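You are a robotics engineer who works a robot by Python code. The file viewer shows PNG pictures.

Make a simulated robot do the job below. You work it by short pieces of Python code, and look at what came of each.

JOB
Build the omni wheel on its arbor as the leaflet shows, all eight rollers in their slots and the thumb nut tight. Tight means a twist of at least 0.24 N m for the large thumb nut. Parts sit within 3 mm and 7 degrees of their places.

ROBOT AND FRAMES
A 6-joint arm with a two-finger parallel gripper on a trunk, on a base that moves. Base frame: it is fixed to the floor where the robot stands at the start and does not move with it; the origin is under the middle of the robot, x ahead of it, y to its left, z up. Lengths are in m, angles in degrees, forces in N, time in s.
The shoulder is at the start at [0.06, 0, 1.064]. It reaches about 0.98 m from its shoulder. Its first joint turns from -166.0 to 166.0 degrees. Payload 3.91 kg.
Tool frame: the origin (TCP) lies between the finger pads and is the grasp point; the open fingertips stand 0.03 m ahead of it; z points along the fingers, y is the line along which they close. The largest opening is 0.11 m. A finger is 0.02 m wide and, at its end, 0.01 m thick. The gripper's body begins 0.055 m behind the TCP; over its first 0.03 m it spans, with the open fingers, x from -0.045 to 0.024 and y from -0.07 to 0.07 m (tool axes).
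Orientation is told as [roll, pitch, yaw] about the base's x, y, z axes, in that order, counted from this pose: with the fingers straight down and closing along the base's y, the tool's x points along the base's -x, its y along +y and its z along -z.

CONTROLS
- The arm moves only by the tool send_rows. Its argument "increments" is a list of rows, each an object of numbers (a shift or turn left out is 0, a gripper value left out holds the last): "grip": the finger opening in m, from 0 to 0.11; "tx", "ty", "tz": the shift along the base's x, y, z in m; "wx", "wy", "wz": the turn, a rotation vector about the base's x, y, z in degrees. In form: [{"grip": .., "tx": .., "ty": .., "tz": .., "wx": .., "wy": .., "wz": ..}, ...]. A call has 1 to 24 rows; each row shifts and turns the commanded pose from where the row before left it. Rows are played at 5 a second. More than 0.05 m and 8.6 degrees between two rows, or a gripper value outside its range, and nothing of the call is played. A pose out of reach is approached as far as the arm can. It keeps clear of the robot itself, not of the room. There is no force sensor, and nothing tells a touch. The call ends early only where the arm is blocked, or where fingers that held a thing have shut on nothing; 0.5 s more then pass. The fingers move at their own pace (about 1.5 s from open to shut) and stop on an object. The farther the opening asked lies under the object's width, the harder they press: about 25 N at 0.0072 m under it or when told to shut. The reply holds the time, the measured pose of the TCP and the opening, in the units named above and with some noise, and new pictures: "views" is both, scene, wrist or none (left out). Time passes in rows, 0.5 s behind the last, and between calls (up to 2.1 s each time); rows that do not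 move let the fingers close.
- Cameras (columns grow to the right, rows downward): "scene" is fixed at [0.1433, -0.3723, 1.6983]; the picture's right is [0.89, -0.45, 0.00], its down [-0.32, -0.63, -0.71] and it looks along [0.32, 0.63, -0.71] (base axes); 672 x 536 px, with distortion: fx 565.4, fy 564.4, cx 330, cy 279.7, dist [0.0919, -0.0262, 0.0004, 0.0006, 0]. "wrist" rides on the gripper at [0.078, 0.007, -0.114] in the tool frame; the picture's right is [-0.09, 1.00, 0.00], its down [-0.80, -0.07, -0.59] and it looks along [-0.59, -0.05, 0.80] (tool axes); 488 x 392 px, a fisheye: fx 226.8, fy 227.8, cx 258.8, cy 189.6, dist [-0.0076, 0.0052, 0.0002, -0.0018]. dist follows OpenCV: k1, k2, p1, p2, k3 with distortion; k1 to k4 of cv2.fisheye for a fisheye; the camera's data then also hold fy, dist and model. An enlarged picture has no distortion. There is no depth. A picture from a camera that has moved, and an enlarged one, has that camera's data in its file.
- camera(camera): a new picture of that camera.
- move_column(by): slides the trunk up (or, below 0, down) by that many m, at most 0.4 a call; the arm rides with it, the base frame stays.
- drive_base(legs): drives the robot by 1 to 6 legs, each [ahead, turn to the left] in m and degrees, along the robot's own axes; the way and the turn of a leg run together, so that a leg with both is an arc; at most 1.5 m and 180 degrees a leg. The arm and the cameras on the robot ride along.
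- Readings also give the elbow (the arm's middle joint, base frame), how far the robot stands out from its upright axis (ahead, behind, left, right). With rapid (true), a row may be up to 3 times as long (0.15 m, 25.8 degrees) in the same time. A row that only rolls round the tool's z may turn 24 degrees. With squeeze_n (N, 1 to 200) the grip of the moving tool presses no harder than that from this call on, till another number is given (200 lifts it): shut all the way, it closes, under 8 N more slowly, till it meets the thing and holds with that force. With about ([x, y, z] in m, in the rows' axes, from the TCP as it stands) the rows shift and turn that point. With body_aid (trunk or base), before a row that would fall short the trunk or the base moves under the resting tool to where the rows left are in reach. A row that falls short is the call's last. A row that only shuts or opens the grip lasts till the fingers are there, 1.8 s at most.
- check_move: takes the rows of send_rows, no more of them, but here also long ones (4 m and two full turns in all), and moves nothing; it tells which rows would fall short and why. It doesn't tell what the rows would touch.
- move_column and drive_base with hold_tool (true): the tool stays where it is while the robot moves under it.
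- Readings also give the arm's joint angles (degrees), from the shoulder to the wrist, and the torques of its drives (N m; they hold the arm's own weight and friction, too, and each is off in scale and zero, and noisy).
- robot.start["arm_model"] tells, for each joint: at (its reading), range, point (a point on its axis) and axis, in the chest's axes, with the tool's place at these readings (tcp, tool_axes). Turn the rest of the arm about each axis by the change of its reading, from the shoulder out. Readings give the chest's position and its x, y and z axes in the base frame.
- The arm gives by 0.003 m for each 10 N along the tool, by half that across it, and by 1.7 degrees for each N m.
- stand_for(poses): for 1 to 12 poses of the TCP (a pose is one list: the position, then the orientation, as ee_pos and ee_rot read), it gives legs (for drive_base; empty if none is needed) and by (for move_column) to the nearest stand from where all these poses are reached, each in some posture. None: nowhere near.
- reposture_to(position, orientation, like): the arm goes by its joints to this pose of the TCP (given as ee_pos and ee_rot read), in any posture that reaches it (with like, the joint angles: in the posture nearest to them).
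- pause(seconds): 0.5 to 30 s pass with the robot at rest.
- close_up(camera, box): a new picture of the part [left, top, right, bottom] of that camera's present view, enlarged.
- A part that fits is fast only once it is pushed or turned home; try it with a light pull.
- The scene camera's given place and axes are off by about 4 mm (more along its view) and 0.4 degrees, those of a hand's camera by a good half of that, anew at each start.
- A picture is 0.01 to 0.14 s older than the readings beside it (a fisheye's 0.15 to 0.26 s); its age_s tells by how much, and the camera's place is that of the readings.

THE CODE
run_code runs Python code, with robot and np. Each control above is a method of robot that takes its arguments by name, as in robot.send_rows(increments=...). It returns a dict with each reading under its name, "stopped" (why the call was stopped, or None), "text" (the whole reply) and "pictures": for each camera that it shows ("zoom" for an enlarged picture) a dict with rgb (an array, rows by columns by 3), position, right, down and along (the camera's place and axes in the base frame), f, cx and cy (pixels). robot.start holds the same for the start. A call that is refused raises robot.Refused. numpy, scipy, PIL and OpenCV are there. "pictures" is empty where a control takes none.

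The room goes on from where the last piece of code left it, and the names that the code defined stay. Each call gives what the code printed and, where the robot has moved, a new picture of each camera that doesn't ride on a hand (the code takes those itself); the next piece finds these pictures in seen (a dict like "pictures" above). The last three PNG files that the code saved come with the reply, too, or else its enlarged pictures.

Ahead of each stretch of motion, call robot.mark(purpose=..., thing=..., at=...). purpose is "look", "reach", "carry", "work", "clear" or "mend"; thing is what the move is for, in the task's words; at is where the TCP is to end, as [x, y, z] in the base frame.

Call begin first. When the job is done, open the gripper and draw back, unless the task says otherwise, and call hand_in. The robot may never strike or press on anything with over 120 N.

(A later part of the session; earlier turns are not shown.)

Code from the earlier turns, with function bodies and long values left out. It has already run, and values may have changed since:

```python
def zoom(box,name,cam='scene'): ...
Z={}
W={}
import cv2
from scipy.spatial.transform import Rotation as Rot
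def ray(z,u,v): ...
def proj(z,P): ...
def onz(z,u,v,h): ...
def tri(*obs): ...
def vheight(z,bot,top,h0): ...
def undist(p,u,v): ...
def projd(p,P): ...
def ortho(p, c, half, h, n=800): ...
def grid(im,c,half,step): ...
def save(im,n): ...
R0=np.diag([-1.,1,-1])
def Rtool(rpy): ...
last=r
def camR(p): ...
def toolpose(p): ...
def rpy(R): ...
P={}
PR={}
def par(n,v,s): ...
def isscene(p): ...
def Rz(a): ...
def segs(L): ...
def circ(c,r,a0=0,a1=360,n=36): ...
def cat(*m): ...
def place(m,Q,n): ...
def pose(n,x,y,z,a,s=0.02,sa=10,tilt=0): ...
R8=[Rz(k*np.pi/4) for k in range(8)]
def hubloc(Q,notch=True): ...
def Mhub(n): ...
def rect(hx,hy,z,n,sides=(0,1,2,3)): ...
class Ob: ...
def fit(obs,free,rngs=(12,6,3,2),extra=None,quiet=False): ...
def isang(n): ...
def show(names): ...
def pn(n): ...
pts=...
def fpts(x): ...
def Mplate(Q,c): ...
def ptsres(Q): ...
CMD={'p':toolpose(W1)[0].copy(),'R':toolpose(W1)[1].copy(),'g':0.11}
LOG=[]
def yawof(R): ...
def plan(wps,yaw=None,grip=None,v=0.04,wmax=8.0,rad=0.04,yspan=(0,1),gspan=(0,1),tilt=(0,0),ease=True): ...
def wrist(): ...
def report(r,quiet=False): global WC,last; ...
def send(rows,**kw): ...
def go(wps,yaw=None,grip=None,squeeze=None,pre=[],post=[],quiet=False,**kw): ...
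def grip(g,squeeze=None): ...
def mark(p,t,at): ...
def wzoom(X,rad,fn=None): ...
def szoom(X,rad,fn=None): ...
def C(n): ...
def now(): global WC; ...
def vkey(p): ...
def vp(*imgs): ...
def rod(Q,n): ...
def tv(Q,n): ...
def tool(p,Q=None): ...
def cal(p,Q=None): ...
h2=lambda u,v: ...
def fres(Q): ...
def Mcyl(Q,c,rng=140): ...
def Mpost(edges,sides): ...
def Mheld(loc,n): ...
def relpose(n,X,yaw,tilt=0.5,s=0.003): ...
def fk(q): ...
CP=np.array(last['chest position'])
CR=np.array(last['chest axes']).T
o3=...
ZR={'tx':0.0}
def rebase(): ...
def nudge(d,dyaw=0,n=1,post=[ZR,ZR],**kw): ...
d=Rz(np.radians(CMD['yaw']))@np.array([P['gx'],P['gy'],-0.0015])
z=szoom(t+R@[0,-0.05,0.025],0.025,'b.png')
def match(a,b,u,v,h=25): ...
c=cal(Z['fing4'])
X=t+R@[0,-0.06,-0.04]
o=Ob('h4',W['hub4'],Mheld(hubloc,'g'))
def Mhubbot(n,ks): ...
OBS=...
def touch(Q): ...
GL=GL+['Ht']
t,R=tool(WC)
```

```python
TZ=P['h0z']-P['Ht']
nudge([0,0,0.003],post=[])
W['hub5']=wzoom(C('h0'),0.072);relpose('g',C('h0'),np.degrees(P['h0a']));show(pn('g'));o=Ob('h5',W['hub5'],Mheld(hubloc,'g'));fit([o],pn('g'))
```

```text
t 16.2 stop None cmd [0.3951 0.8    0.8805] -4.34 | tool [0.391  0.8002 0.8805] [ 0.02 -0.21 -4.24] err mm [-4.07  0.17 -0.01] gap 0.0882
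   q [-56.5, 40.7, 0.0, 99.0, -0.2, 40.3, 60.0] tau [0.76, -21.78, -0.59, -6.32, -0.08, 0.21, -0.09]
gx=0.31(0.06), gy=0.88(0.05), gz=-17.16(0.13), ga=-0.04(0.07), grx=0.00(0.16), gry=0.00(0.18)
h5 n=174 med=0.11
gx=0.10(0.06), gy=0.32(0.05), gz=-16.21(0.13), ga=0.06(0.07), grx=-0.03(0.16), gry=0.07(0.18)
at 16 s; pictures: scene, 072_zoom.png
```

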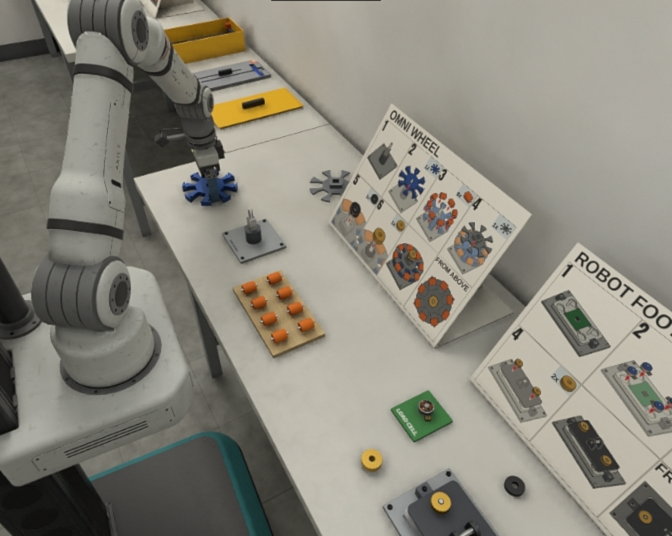

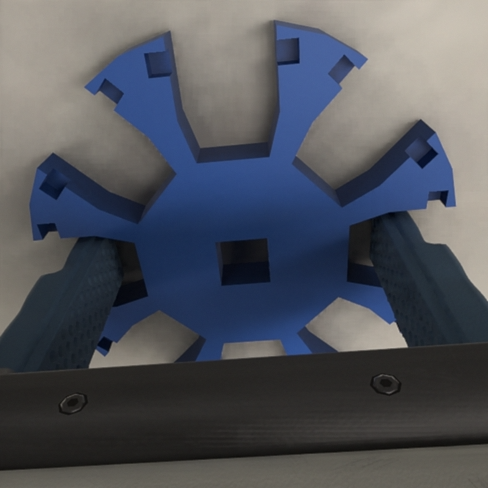

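```python
rebase()
grip(0.0)
print(last['text'])
W['hub6']=wzoom(C('h0'),0.072);o=Ob('h6',W['hub6'],Mheld(hubloc,'g'));fit([o],pn('g'));o.draw('a.png')
```

```text
t 17.3 stop None cmd [0.391  0.8002 0.8805] -4.24 | tool [0.3911 0.8002 0.8804] [-0.   -0.23 -4.23] err mm [ 0.13  0.07 -0.08] gap 0.0673
   q [-56.5, 40.7, 0.0, 98.9, -0.3, 40.3, 60.0] tau [0.84, -21.88, -0.74, -6.66, -0.06, 0.26, -0.08]
t: 17.3
ee_pos: [0.3921, 0.7991, 0.8792]
ee_rot: [-0.1, -0.2, -4.2]
finger_gap: 0.0673
joint angles: [-56.5, 40.7, 0.0, 98.9, -0.3, 40.3, 60.0]
joint torques: [0.84, -21.88, -0.74, -6.66, -0.06, 0.26, -0.08]
elbow: [0.2408, 0.5771, 1.3441]
joints allow a turn about the tool's z of: [110.0, -230.0]
trunk travel left (down, up): [-0.489, 0.121]
robot x, y, heading: [0.0178, 0.3395, -1.1]
stands out: [0.425, 0.26, 0.525, 0.263]
chest position: [0.0171, 0.3412, 1.0644]
chest axes: [[0.9999, -0.0168, -0.0001], [0.0168, 0.9999, 0.0], [0.0001, 0.0, 1.0]]
h6 n=160 med=0.11
gx=-0.38(0.06), gy=-0.06(0.05), gz=-16.23(0.12), ga=0.11(0.07), grx=-0.04(0.17), gry=0.14(0.18)
at 17 s; pictures: scene, a.png
```

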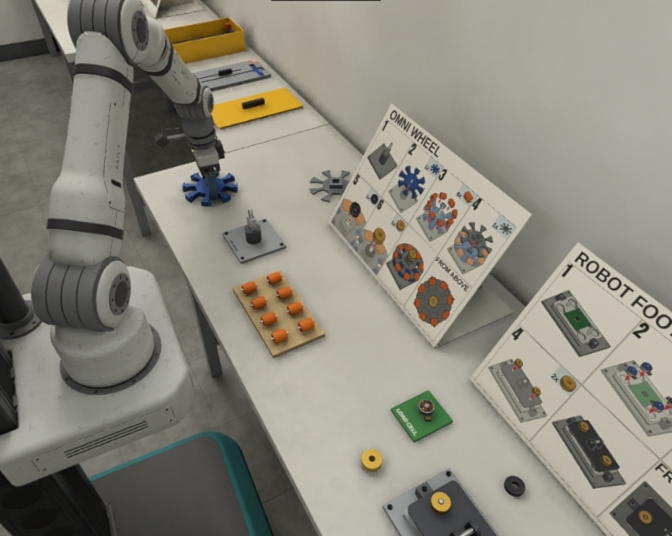

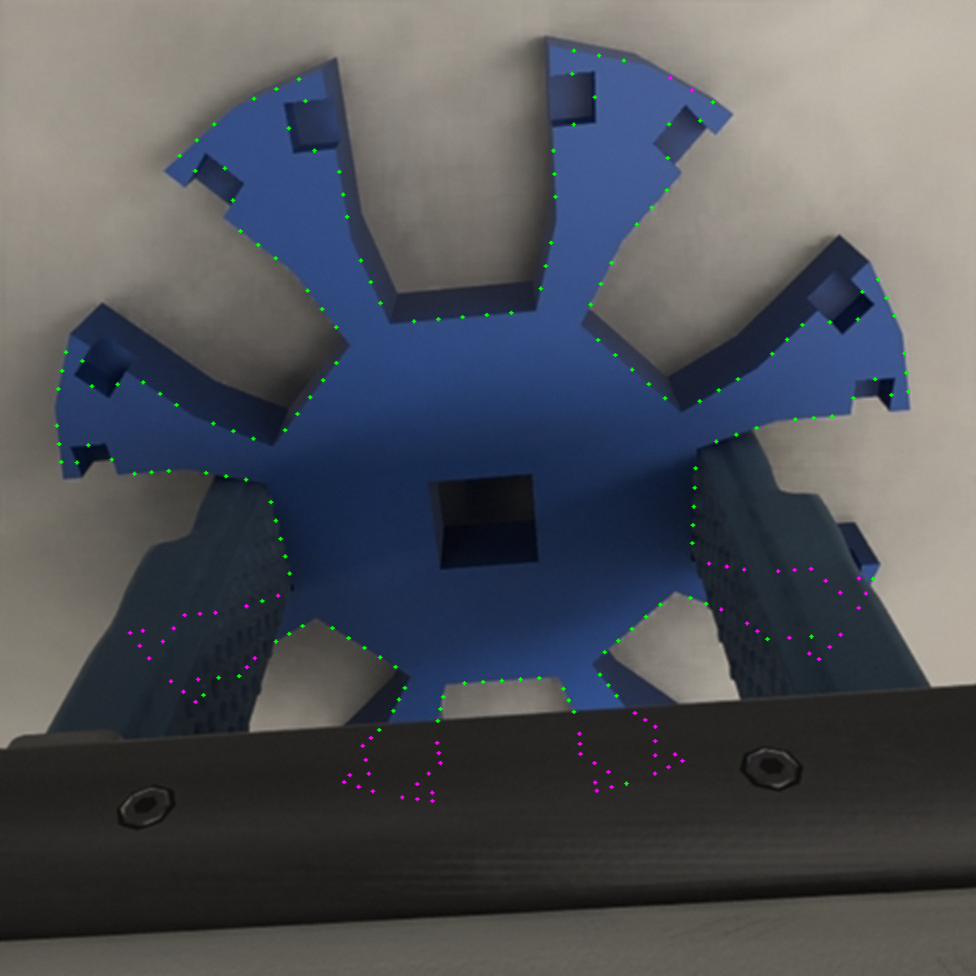

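```python
CMD['R']=Rtool([0,0,CMD['yaw']])
A=C('A');ZST=A[2]+P['Ast'];ZSH=A[2]+P['Ach'];ZSQ=A[2]+0.062;AY=np.degrees(P['Aa'])
tg=np.array([A[0]-P['gx'],A[1]-P['gy'],ZST+0.0302+0.006])
mark('carry','blue hub plate onto the arbor',[tg[0],tg[1],ZSH+0.0302])
p=CMD['p']
go([[p[0],p[1],tg[2]+0.018],[tg[0],tg[1],tg[2]+0.018],tg],yaw=AY-np.degrees(P['ga']),v=0.035,rad=[0.06,0.03],post=[ZR,ZR])
t,R=tool(WC)
W['hub7']=wzoom(t+[0,0,-0.016],0.075,'a.png');o=Ob('h7',W['hub7'],Mheld(hubloc,'g'));fit([o],pn('g'))
Z['h7']=szoom(t+[0,0,-0.04],0.065,'b.png')
pose('h1',*(t+R@R0@C('g')),yawof(R),s=0.003);PR['h1z']=(P['h1z'],0.0005);oo=Ob('x',Z['h7'],Mhub('h1'));fit([oo],pn('h1'));print(A,AY)
```

```text
t 20.5 stop None cmd [0.4185 0.5682 0.9799] 2.61 | tool [0.4216 0.5687 0.9792] [-0.37 -0.11  2.27] err mm [ 3.02  0.5  -0.68] gap 0.0673
   q [-34.6, 15.6, 0.0, 123.4, -0.4, 41.1, 31.7] tau [1.23, -14.72, -0.59, -6.67, -0.02, 0.04, -0.17]
h7 n=161 med=0.13
gx=-0.36(0.06), gy=-0.07(0.06), gz=-16.30(0.14), ga=0.10(0.08), grx=-0.06(0.18), gry=0.20(0.20)
x n=195 med=0.43
h1x=421.63(0.16), h1y=568.39(0.52), h1z=962.42(0.40), h1a=2.23(0.07)
[0.4182 0.5681 0.8574] 2.719164409162616
at 21 s; pictures: scene, a.png, b.png
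```

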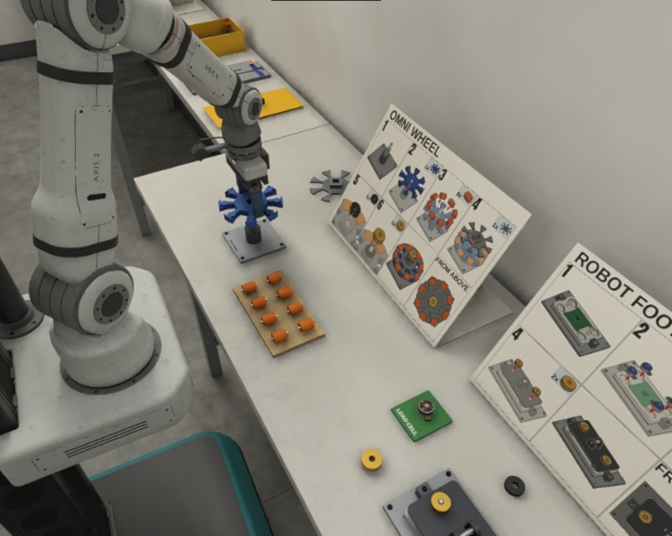

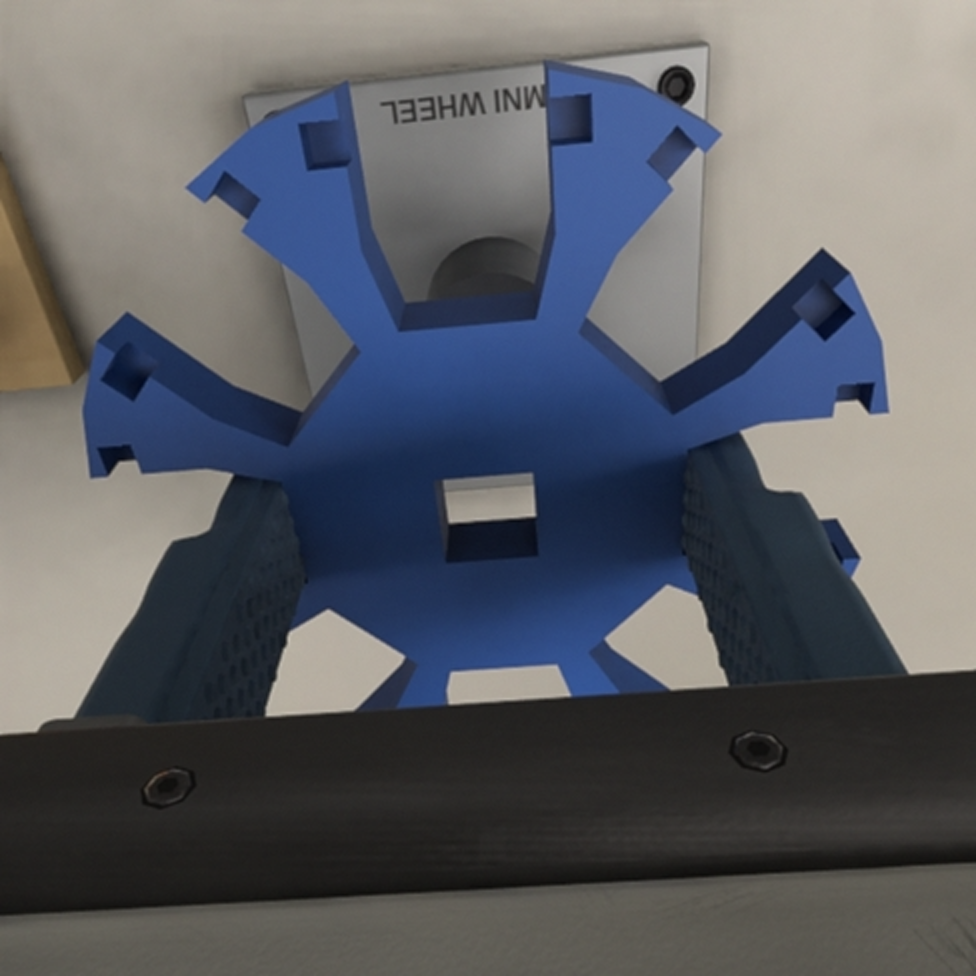

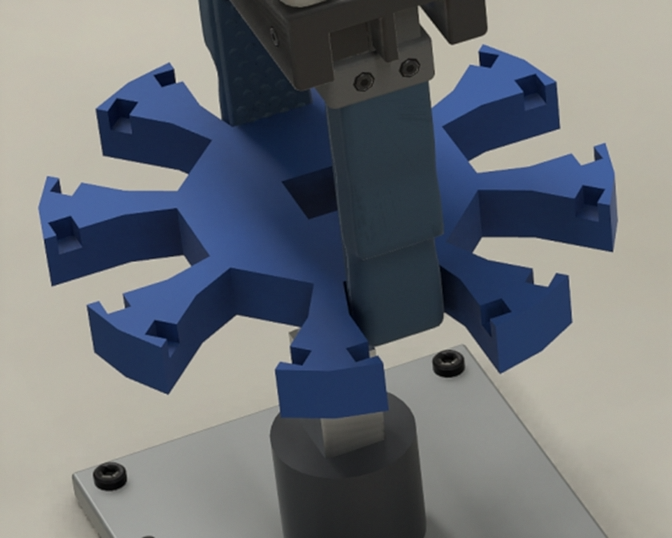

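```python
CMD['p']=CMD['p']+np.array([0.0031,0.0004,-0.0006]);CMD['yaw']-=0.3;CMD['R']=Rtool([0,0,CMD['yaw']])
tg2=np.r_[tg[:2],ZSQ+0.0302+0.003]
go([np.r_[tg[:2],CMD['p'][2]-0.004],tg2],yaw=AY-np.degrees(P['ga']),v=0.008,rad=0.002,post=[ZR,ZR])
t,R=tool(WC)
W['hub8']=wzoom(t+[0,0,-0.016],0.075);o=Ob('h8',W['hub8'],Mheld(hubloc,'g'));fit([o],pn('g'))
W['st8']=wzoom(t+[0,0,-0.016],0.022,'a.png')
Z['h8']=szoom(t+[0,0,-0.03],0.065,'b.png')
pose('h1',*(t+R@R0@C('g')),yawof(R),s=0.003,tilt=0.5);PR['h1z']=(P['h1z'],0.0005);oo=Ob('x',Z['h8'],Mhub('h1'));fit([oo],pn('h1'));print(A,AY)
relpose('s',np.r_[A[:2],ZST],AY,tilt=0);show(pn('s'));PR['sz']=(P['sz'],0.0004)
```

```text
t 22.2 stop None cmd [0.4185 0.5682 0.9526] 2.62 | tool [0.4173 0.5674 0.9522] [-0.39 -0.08  2.68] err mm [-1.2  -0.78 -0.49] gap 0.0673
   q [-34.9, 18.1, 0.0, 125.3, -0.5, 36.8, 31.5] tau [1.03, -15.83, -0.56, -6.34, -0.03, 0.12, -0.1]
h8 n=160 med=0.13
gx=-0.34(0.07), gy=-0.06(0.06), gz=-16.32(0.14), ga=0.11(0.07), grx=-0.07(0.18), gry=0.20(0.20)
x n=194 med=0.11
h1x=416.98(0.15), h1y=567.87(0.50), h1z=935.75(0.41), h1a=2.75(0.07), h1rx=-0.28(0.07), h1ry=0.17(0.07)
[0.4182 0.5681 0.8574] 2.719164409162616
sx=0.84(0.00), sy=0.74(0.00), sz=-8.48(0.00), sa=0.04(0.00), srx=-0.21(0.04), sry=-0.10(0.05)
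at 22 s; pictures: scene, a.png, b.png
```

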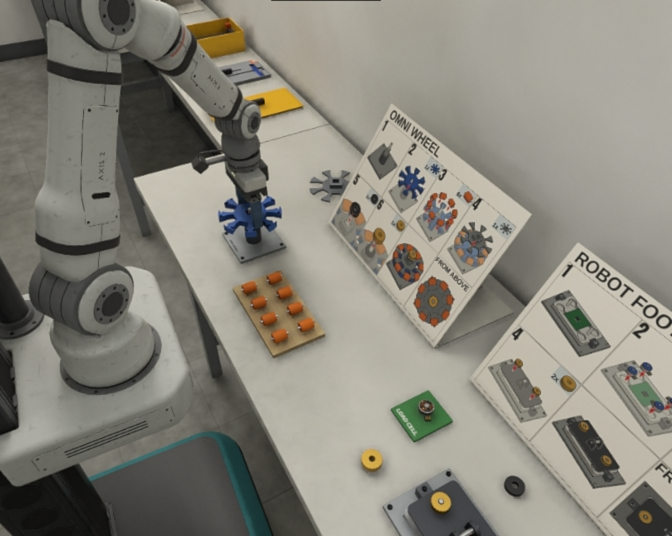

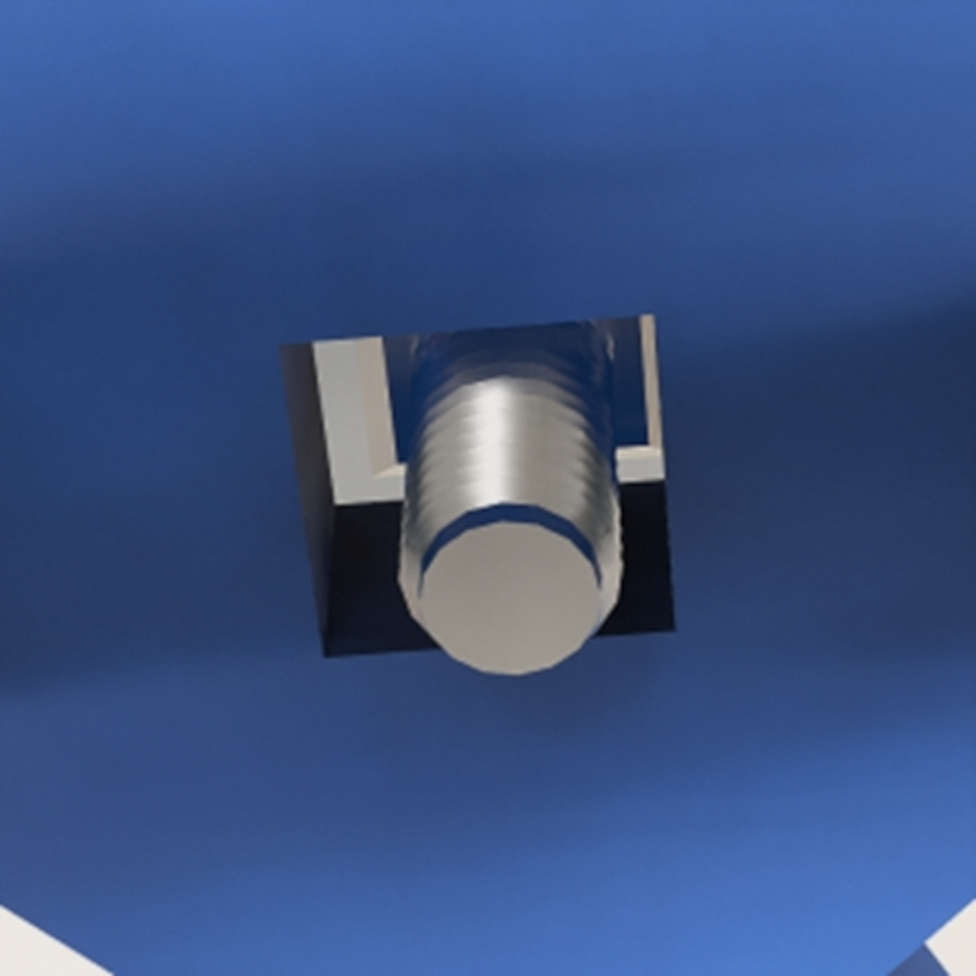

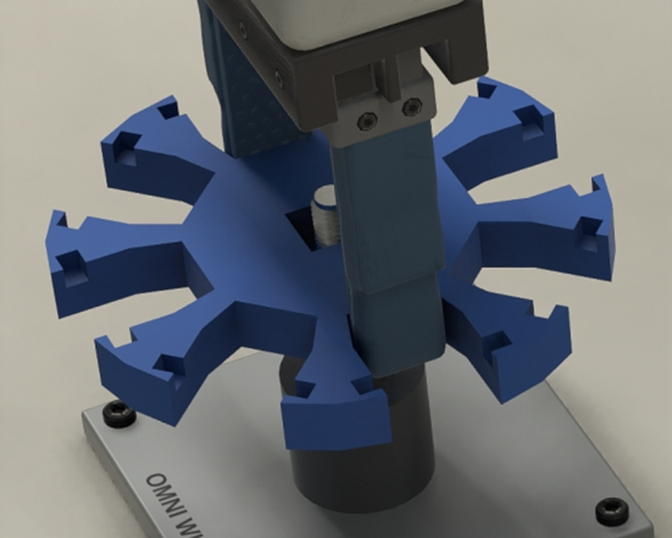

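```python
for n in('sx','sy','sz','sa'): P.pop(n);PR.pop(n)
c=cal(W['st8']);t,R=c['tool']
S_=onz(c,*h2(510,597),ZST);Hc=t+R@R0@C('g')
hole=np.array([onz(c,*h2(*q),Hc[2]) for q in[(279,344),(653,314),(676,630),(324,657)]])
print(S_,Hc,hole.mean(0),np.linalg.norm(hole-np.roll(hole,1,0),axis=1))
d=S_-hole.mean(0);d[2]=0;print(d)
p=CMD['p'].copy()
go([p+d*0.9+[0,0,-0.002],p+d*0.9+[0,0,-0.012]],v=0.004,rad=0.001)
t,R=tool(WC)
W['hub9']=wzoom(t+[0,0,-0.016],0.075);o=Ob('h9',W['hub9'],Mheld(hubloc,'g'));fit([o],pn('g'))
W['st9']=wzoom(t+[0,0,-0.016],0.022,'a.png')
```

```text
[0.418  0.5686 0.9437] [0.417  0.5672 0.9358] [0.4172 0.5673 0.9358] [0.0169 0.0168 0.0168 0.0168]
[0.0008 0.0013 0.    ]
t 23.5 stop None cmd [0.4193 0.5693 0.9406] 2.62 | tool [0.4182 0.5677 0.9403] [-0.21 -0.34  2.77] err mm [-1.02 -1.61 -0.36] gap 0.0673
   q [-34.9, 19.6, 0.0, 125.7, -0.6, 34.6, 31.7] tau [-0.03, -14.39, -0.59, -4.43, 0.05, 0.64, -0.15]
h9 n=161 med=0.14
gx=-0.33(0.07), gy=-0.08(0.06), gz=-16.31(0.13), ga=0.11(0.07), grx=-0.07(0.18), gry=0.25(0.19)
at 24 s; pictures: scene, a.png
```

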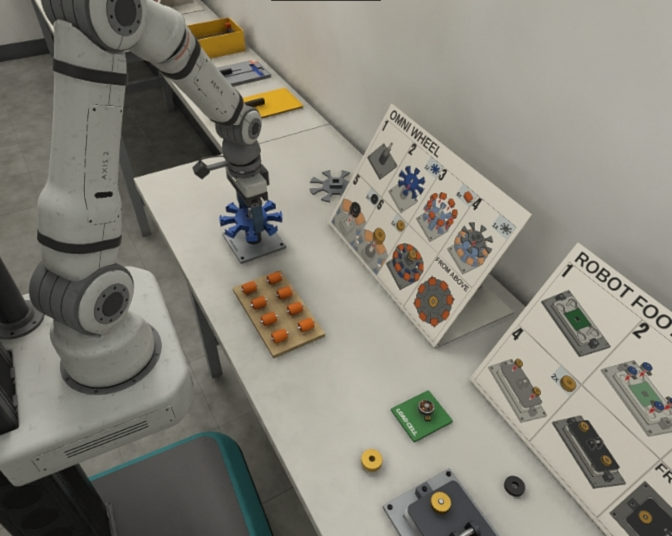

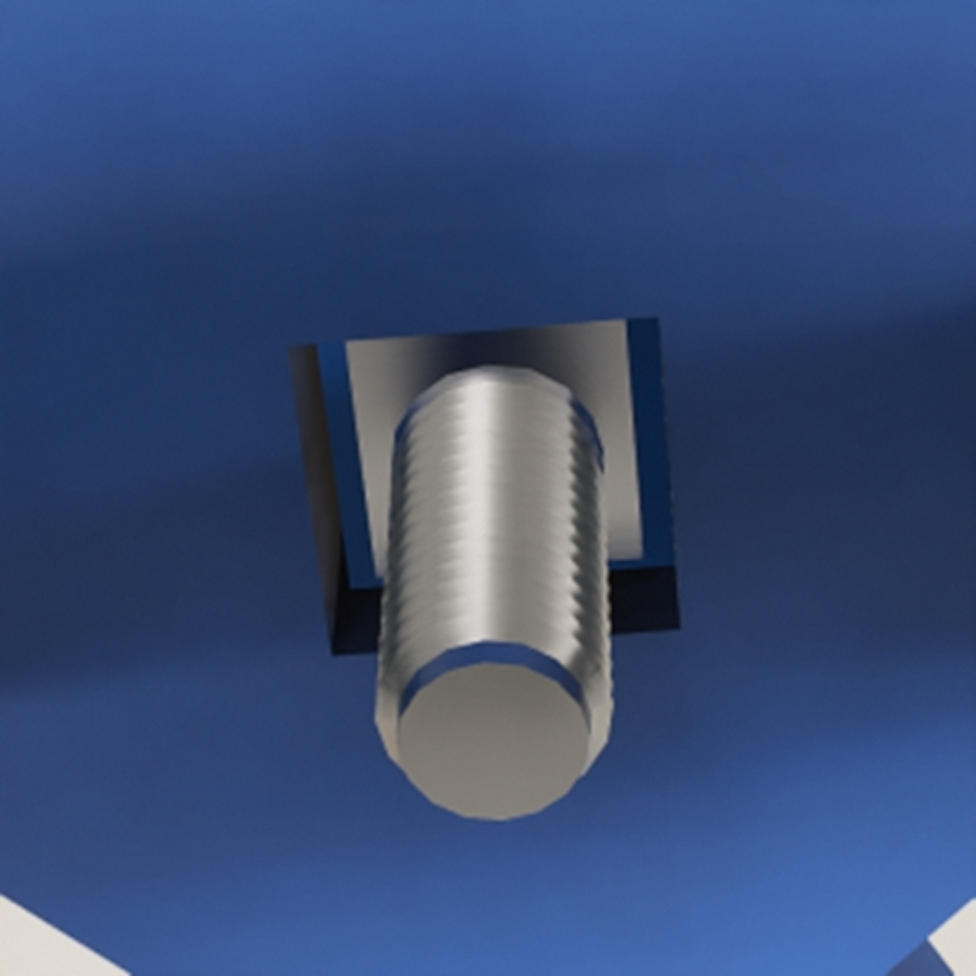

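```python
p=CMD['p'].copy()
go([[p[0]-0.0001,p[1]-0.0007,p[2]-0.003],[p[0]-0.0001,p[1]-0.0007,ZSH+0.0302-0.0008]],v=0.007,rad=0.001,post=[ZR])
t,R=tool(WC)
W['hub10']=wzoom(t+[0,0,-0.016],0.075);o=Ob('h9',W['hub10'],Mheld(hubloc,'g'));fit([o],pn('g'))
Z['h10']=szoom(t+[0,0,-0.03],0.065,'a.png')
pose('h1',A[0],A[1],ZSH+0.014,AY,s=0.003,tilt=0.5);PR['h1y']=(A[1],0.0003);oo=Ob('x',Z['h10'],Mhub('h1'));fit([oo],pn('h1'));print(A,AY,ZSH+0.014)
W['rol10']=wzoom([0.375,0.37,0.87],0.07,'b.png')
for L in pts[4:7]: print(tri(*[(cal(z),*q) for z,q in L]))
```

```text
t 24.9 stop None cmd [0.4192 0.5686 0.9189] 2.62 | tool [0.418  0.5669 0.92  ] [-0.13 -0.26  2.6 ] err mm [-1.2  -1.67  1.1 ] gap 0.0673
   q [-34.8, 22.0, 0.0, 126.4, -0.2, 31.4, 31.3] tau [1.13, -14.0, -0.61, -4.14, -0.3, 0.53, -0.11]
h9 n=155 med=0.14
gx=-0.33(0.07), gy=-0.05(0.06), gz=-16.27(0.14), ga=0.12(0.07), grx=-0.08(0.18), gry=0.19(0.21)
x n=194 med=0.12
h1x=417.94(0.09), h1y=568.04(0.28), h1z=903.19(0.24), h1a=2.70(0.07), h1rx=0.06(0.07), h1ry=-0.05(0.08)
[0.4182 0.5681 0.8574] 2.719164409162616 0.9034644766264719
(array([0.3243, 0.4435, 0.8579]), [np.float64(0.21), np.float64(0.28), np.float64(0.09)])
(array([0.3358, 0.4163, 0.8705]), [np.float64(0.44), np.float64(0.49), np.float64(0.59)])
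(array([0.3987, 0.2742, 0.8706]), [np.float64(0.49), np.float64(0.23), np.float64(0.44)])
at 25 s; pictures: scene, a.png, b.png
```

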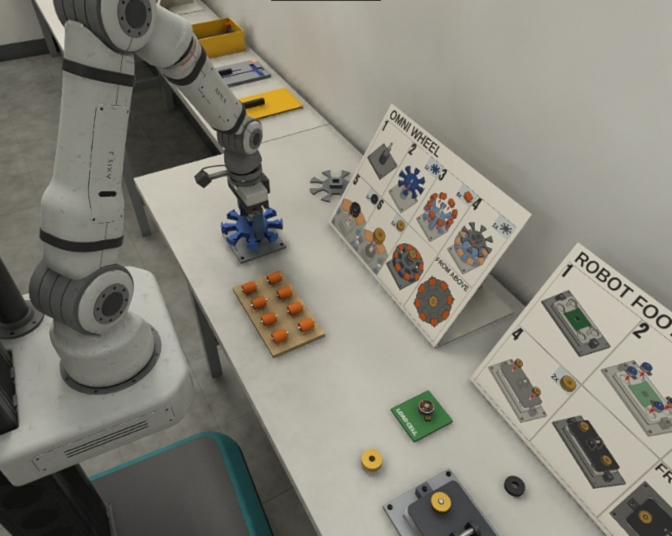

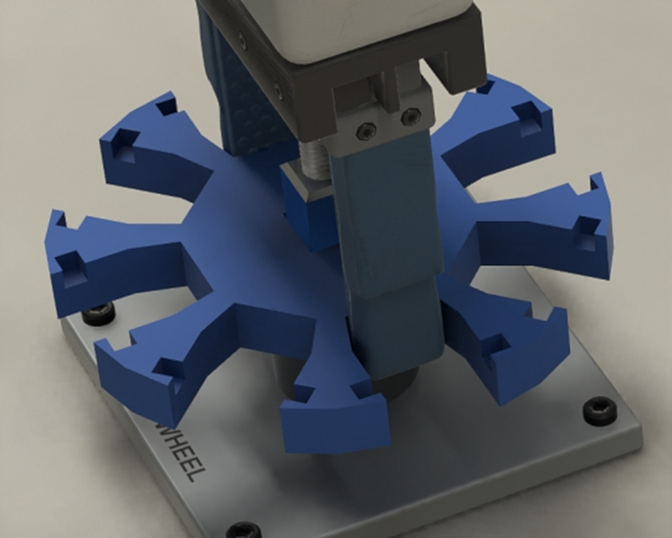

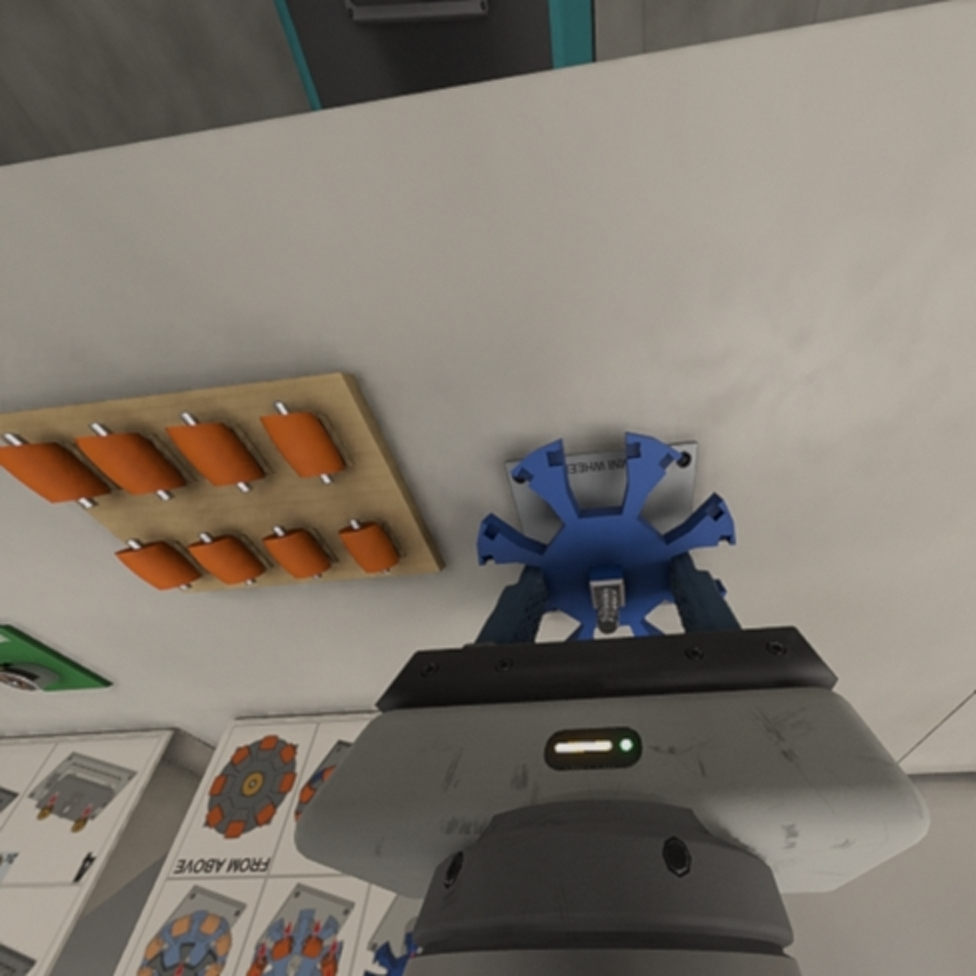

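```python
for n,v in dict(BL=.013,BR=.012,BE=.0105,Bp=.0024,BP=.018).items(): par(n,v,0.002)
BS=['BL','BR','BE','Bp','BP']
def frame(Q,n,ref=None):
    R=Rz(Q[n+'a'])
    if n+'rx' in Q: R=cv2.Rodrigues(np.array([Q[n+'rx'],Q[n+'ry'],0.]))[0]@R
    o=tv(Q,n)
    if ref is not None:
        t,Rt=tool(ref,Q);Rt=Rt@R0;return t+Rt@o,Rt@R
    return o,R
def Mrol(n,held=None,pins=True):
    def m(Q,c):
        o,R=frame(Q,n,held);cx,cy,cz=R.T@(c['position']-o);rho=np.hypot(cy,cz);f0=np.arctan2(cz,cy)
        L,Rb,Re,rp,LP=[Q[k] for k in BS];sg=np.sign(cx);out=[]
        def ring(x,r,a):
            return np.stack([x+0*a,r*np.cos(a),r*np.sin(a)],1),np.stack([0*a,-np.sin(a),np.cos(a)],1)
        x=np.linspace(-.85,.85,9)*L;r=Rb-(Rb-Re)*(x/L)**2;dr=-2*(Rb-Re)*x/L**2
        da=np.arccos(np.clip((r+dr*(cx-x))/rho,-1,1))
        for s in(1,-1):
            a=f0+s*da;out.append((np.stack([x,r*np.cos(a),r*np.sin(a)],1),np.stack([1+0*x,dr*np.cos(a),dr*np.sin(a)],1)))
        out.append(ring(sg*L,Re,f0+np.radians(np.linspace(-135,135,16))))
        out.append(ring(-sg*L,Re,f0+np.radians(np.linspace(-65,65,10))))
        if pins:
            out.append(ring(sg*LP,rp*0.9,f0+np.radians(np.linspace(130,230,3))))
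            xx=sg*(L+(LP-L)*np.array([.3,.6]))
            for s in(1,-1):
                a=f0+s*np.pi/2;out.append((np.stack([xx,rp*np.cos(a)+0*xx,rp*np.sin(a)+0*xx],1),np.tile([1.,0,0],(2,1))))
        p,t=cat(*out);return p@R.T+o,t@R.T
    return m
RB=Rz(np.radians(2.6));r00=np.array([0.3358,0.4163,0.8695])+RB@[0.018,0,0]
RN=[]
for j in range(4):
    for i in range(2):
        n='r%d%d'%(i,j);RN.append(n);pose(n,*(r00+RB@[0.056*i,-0.048*j,0]),2.6,s=0.005,sa=3)
W['rol10']=wzoom([0.38,0.37,0.87],0.055)
OR=[]
for n in RN:
    ob=[Ob(n+'S',Z['rol'],Mrol(n)),Ob(n+'W1',W['rol1'],Mrol(n))]
    if n!='r03': ob.append(Ob(n+'W0',W['rol0'],Mrol(n)))
    else: ob.append(Ob(n+'S1',Z['rol1'],Mrol(n),sig=1))
    fit(ob,pn(n),rngs=(10,5,3),quiet=True);OR+=ob
fit(OR,sum([pn(n) for n in RN],[])+BS,rngs=(4,2))
OR[-4].draw('a.png')
def drawmany(obs,fn,sc=2):
    im=cv2.resize(obs[0].img['rgb'],None,fx=sc,fy=sc,interpolation=cv2.INTER_CUBIC)
    for s in obs:
        c=cal(s.img);u=proj(c,s.model(P,c)[0]);ok=getattr(s,'ok',np.ones(len(u),bool))
        for q,o in zip(u,ok):
            if np.abs(q).max()<5000: cv2.circle(im,tuple(np.round(((q+.5)*sc-.5)*8).astype(int).tolist()),12,(0,255,0) if o else (255,0,255),-1,cv2.LINE_AA,3)
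    save(im,fn)
drawmany(OR[0::3],'b.png')
```

```text
r00S n=50 med=0.17; r00W1 n=47 med=0.31; r00W0 n=51 med=0.46; r10S n=50 med=0.17; r10W1 n=49 med=0.28; r10W0 n=51 med=0.24; r01S n=48 med=0.13; r01W1 n=48 med=0.26; r01W0 n=49 med=0.52; r11S n=48 med=0.18; r11W1 n=50 med=0.26; r11W0 n=51 med=0.30; r02S n=50 med=0.18; r02W1 n=47 med=0.26; r02W0 n=49 med=0.54; r12S n=48 med=0.21; r12W1 n=50 med=0.30; r12W0 n=51 med=0.38; r03S n=46 med=0.22; r03W1 n=48 med=0.22; r03S1 n=43 med=0.66; r13S n=48 med=0.22; r13W1 n=46 med=0.23; r13W0 n=50 med=0.53
r00x=352.03(0.05), r00y=416.61(0.06), r00z=870.05(0.07), r00a=2.53(0.28), r10x=408.04(0.05), r10y=419.17(0.06), r10z=870.12(0.07), r10a=2.62(0.28), r01x=354.27(0.05), r01y=368.57(0.06), r01z=870.04(0.07), r01a=2.51(0.28), r11x=410.30(0.05), r11y=371.13(0.06), r11z=870.13(0.07), r11a=2.54(0.28), r02x=356.55(0.05), r02y=320.51(0.06), r02z=870.00(0.06), r02a=2.41(0.28), r12x=412.58(0.05), r12y=323.10(0.06), r12z=870.11(0.07), r12a=2.34(0.29), r03x=358.79(0.04), r03y=272.41(0.06), r03z=869.98(0.06), r03a=2.69(0.24), r13x=414.83(0.05), r13y=275.04(0.06), r13z=870.09(0.07), r13a=2.32(0.29), BL=13.00(0.02), BR=11.22(0.02), BE=9.80(0.03), Bp=2.23(0.04), BP=17.55(0.07)
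at 25 s; pictures: a.png, b.png
```

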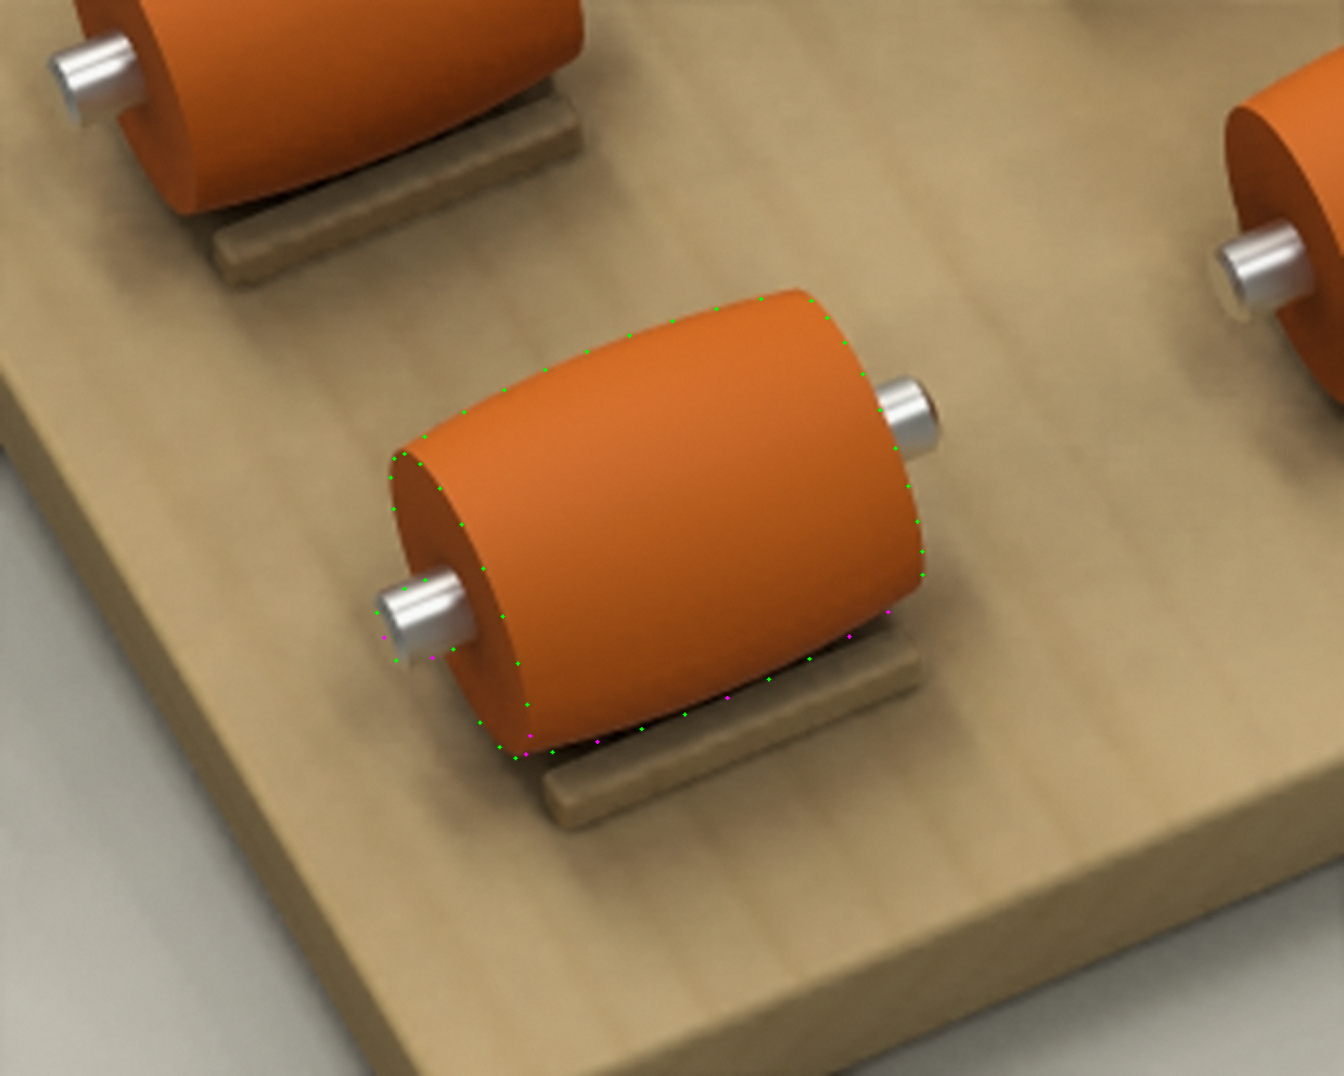

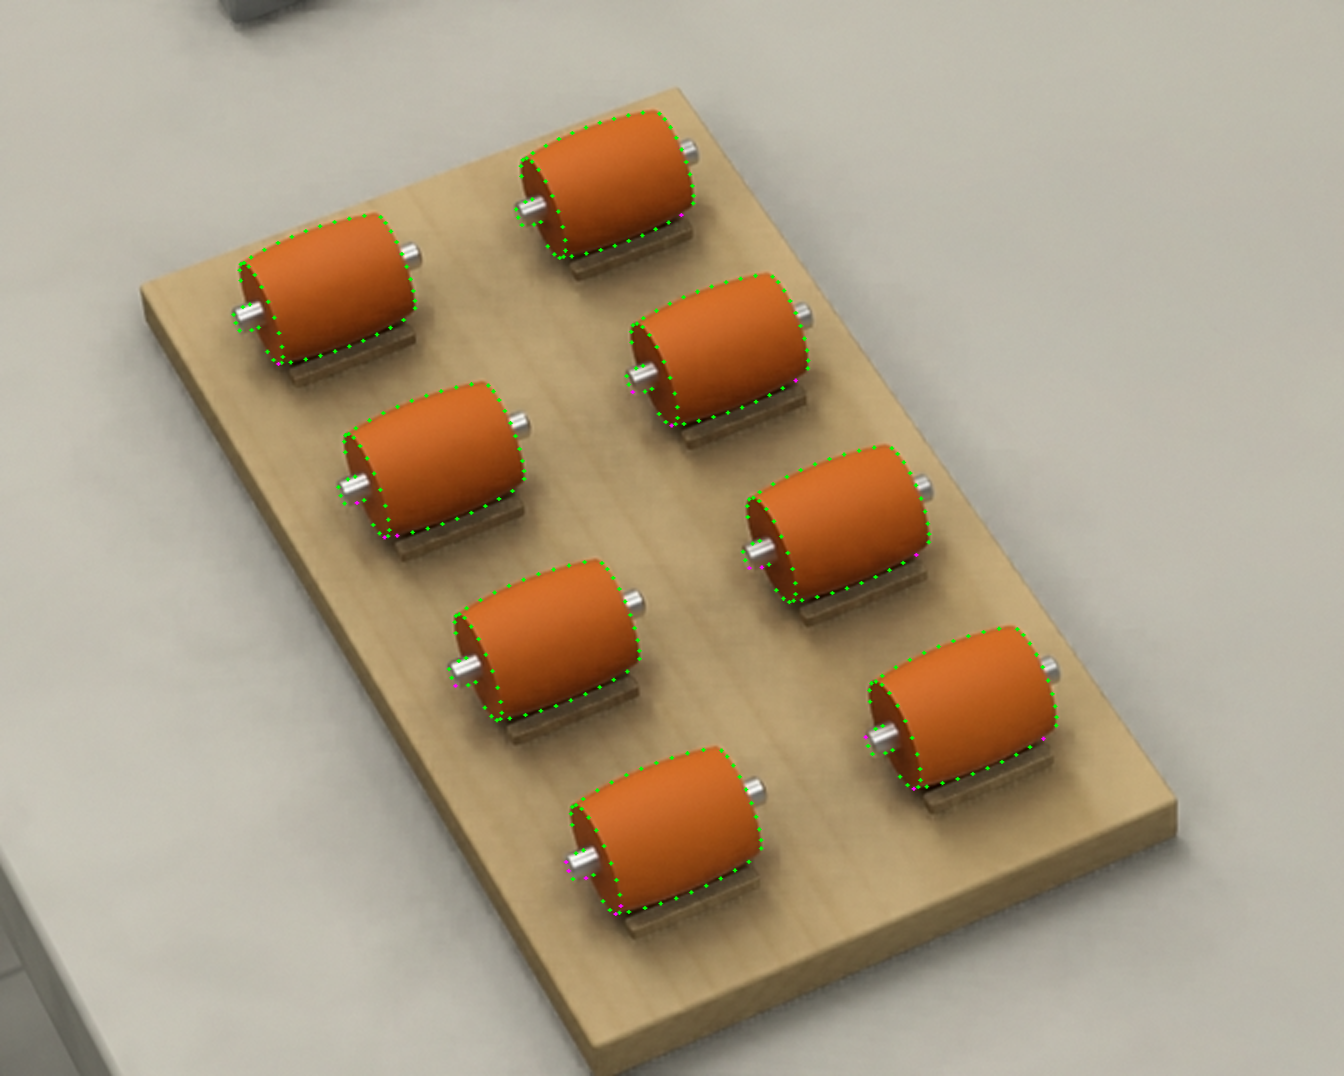

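```python
CMD['R']=Rot.from_rotvec(np.radians([-0.17,0.03,0])).as_matrix()@Rtool([0,0,CMD['yaw']])
RY=2.65;GZ=0.025
p=CMD['p'].copy()
mark('clear','blue hub plate',p)
r=send([{'grip':0.078}])
g=C('r10')+[0,0,GZ]
mark('reach','roller 1',g)
go([[p[0],p[1],0.992],[g[0],g[1],0.975],g],yaw=RY,grip=0.036,gspan=(0.22,1),v=0.04,rad=[0.02,0.05],post=[ZR,ZR])
def meas_rol(X,yaw,fn=None,rngs=(25,10,4,2),shape=False):
    z=wzoom(X,0.027);relpose('q',X,yaw,tilt=3,s=0.004);PR['qrx']=(0,1e-5);PR['qz']=(P['qz'],0.0007)
    o=Ob('rol',z,Mrol('q',held=z));fit([o],['qx','qy'],rngs=rngs[:2],quiet=True);fit([o],pn('q')+(BS if shape else []),rngs=rngs[1:])
    if fn:o.draw(fn)
    return o
o=meas_rol(C('r10'),RY,'a.png')
Z['hubA']=szoom([A[0],A[1],0.9],0.065,'b.png')
pose('h1',A[0],A[1],ZSH+0.014,AY,s=0.0004,tilt=0.5);oh=Ob('hubAS',Z['hubA'],Mhub('h1'));fit([oh],pn('h1'))
```

```text
t 28.2 stop None cmd [0.408  0.4192 0.8951] 2.65 | tool [0.4075 0.4179 0.8945] [ 0.03 -0.22  2.69] err mm [-0.57 -1.24 -0.63] gap 0.0356
   q [-14.2, 19.2, 0.0, 138.9, -0.1, 21.8, 10.6] tau [0.28, -13.24, -0.58, -4.64, -0.08, 0.22, -0.07]
rol n=35 med=0.15
qx=0.91(0.10), qy=2.90(0.03), qz=-24.44(0.16), qa=0.14(0.13), qrx=0.00(0.00), qry=-0.08(0.16)
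hubAS n=94 med=0.22
h1x=417.83(0.09), h1y=568.05(0.30), h1z=903.22(0.25), h1a=2.66(0.08), h1rx=0.03(0.06), h1ry=-0.04(0.11)
at 28 s; pictures: scene, a.png, b.png
```

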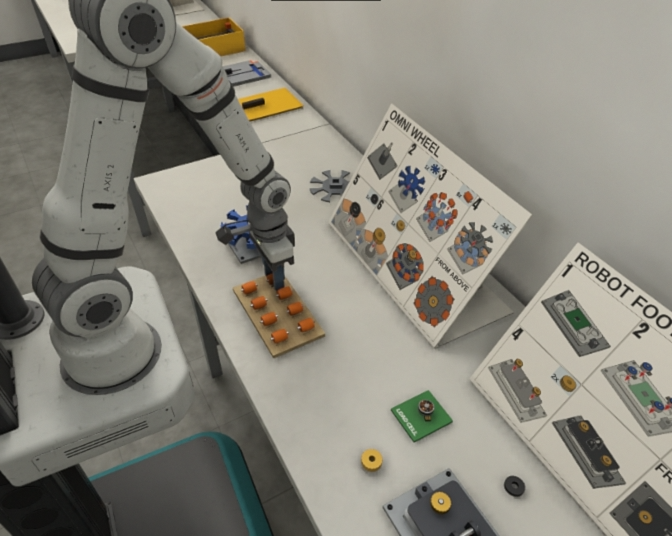

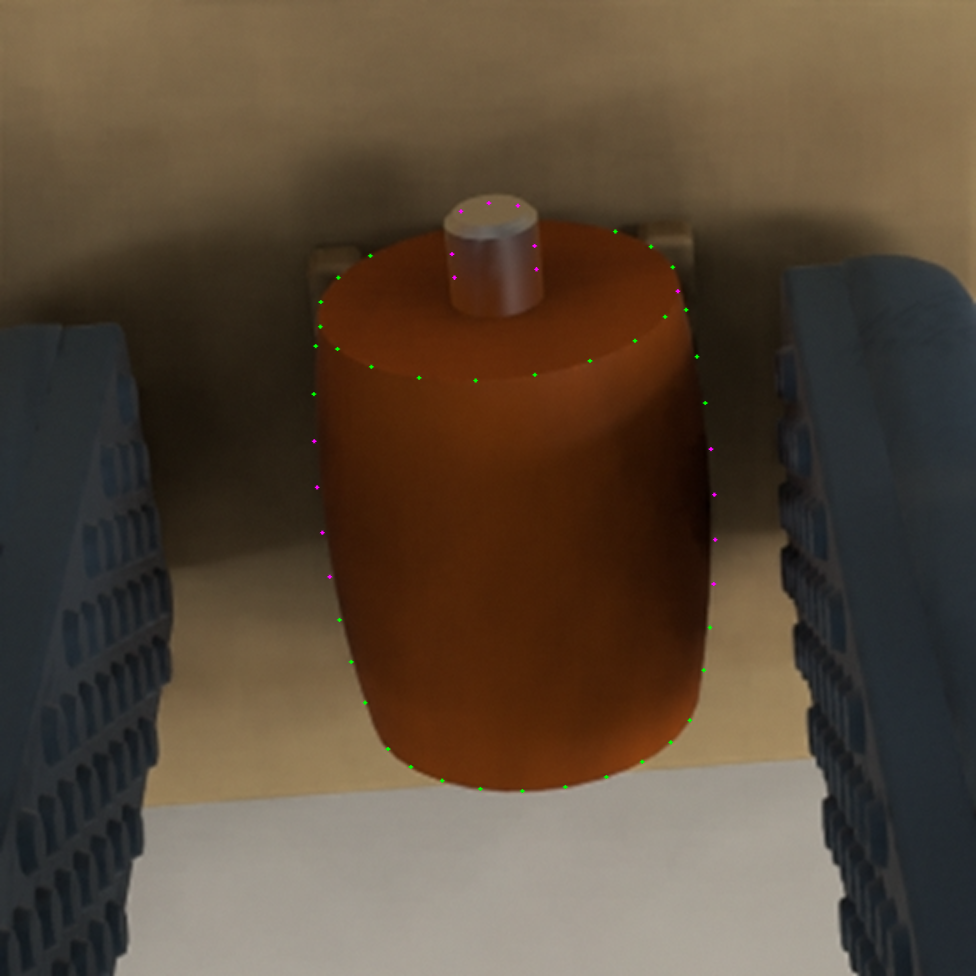

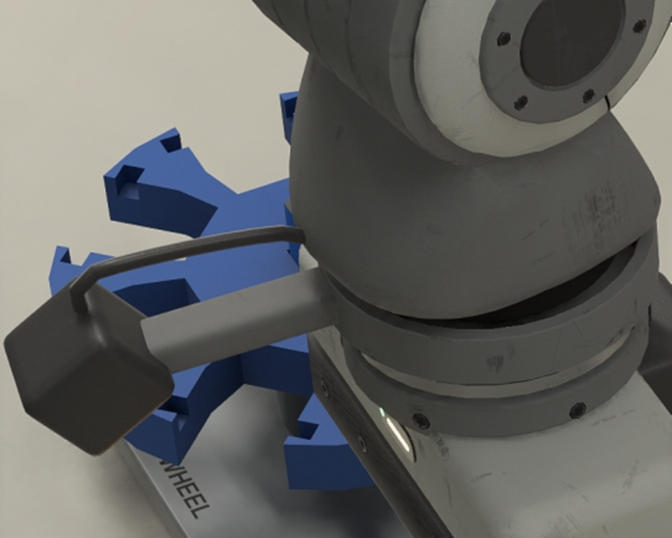

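```python
P.update(Bp=0.0025,BP=0.018,BR=0.011)
o=meas_rol(C('r10'),RY,'a.png',shape=True)
for n in RN:
    d=C(n)+[0,0,GZ]-CMD['p']
    print(n,robot.check_move(increments=[{'tx':d[0],'ty':d[1],'tz':0.06},{'tz':-0.06}])['text'])
def toW(v): return Rz(np.radians(CMD['yaw']))@np.array(v,float)
d=toW([P['qx'],P['qy'],0.0004])
nudge(d,post=[{'grip':0.0}])
o=meas_rol(C('r10'),RY,'b.png')
```

```text
rol n=51 med=0.11
qx=0.87(0.39), qy=2.89(0.03), qz=-24.39(0.70), qa=0.08(0.10), qrx=-0.00(0.00), qry=-0.05(0.27), BL=13.00(0.08), BR=10.95(0.06), BE=9.81(0.06), Bp=2.53(0.04), BP=17.82(0.11)
r00 would fall short: row 2 (row 2: joint 3 at its end (1 is at the shoulder); short by 0.021 m and 0.0 degrees; the last pose is in reach with the trunk moved by -0.05 m; with body_aid the robot looks for a place from which the rows are in reach)
r10 every row is in reach
r01 would fall short: row 2 (row 2: joint 3 at its end (1 is at the shoulder); short by 0.051 m and 0.0 degrees; the last pose is in reach with the trunk moved by -0.1 m; with body_aid the robot looks for a place from which the rows are in reach)
r11 every row is in reach
r02 would fall short: row 2 (row 2: joint 3 at its end (1 is at the shoulder); short by 0.049 m and 0.0 degrees; the last pose is in reach with the trunk moved by -0.05 m; with body_aid the robot looks for a place from which the rows are in reach)
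r12 every row is in reach
r03 every row is in reach
r13 every row is in reach
t 29.0 stop None cmd [0.4088 0.4221 0.8955] 2.65 | tool [0.4091 0.4206 0.8965] [ 0.02 -0.09  2.67] err mm [ 0.33 -1.52  0.99] gap 0.0203
   q [-14.7, 19.2, 0.0, 138.5, -0.1, 22.2, 11.2] tau [0.67, -13.04, -0.61, -4.57, 0.03, -0.01, -0.14]
rol n=44 med=0.15
qx=-0.44(0.09), qy=-0.02(0.02), qz=-25.18(0.14), qa=0.16(0.10), qrx=0.00(0.00), qry=0.06(0.17)
at 29 s; pictures: scene, a.png, b.png
```

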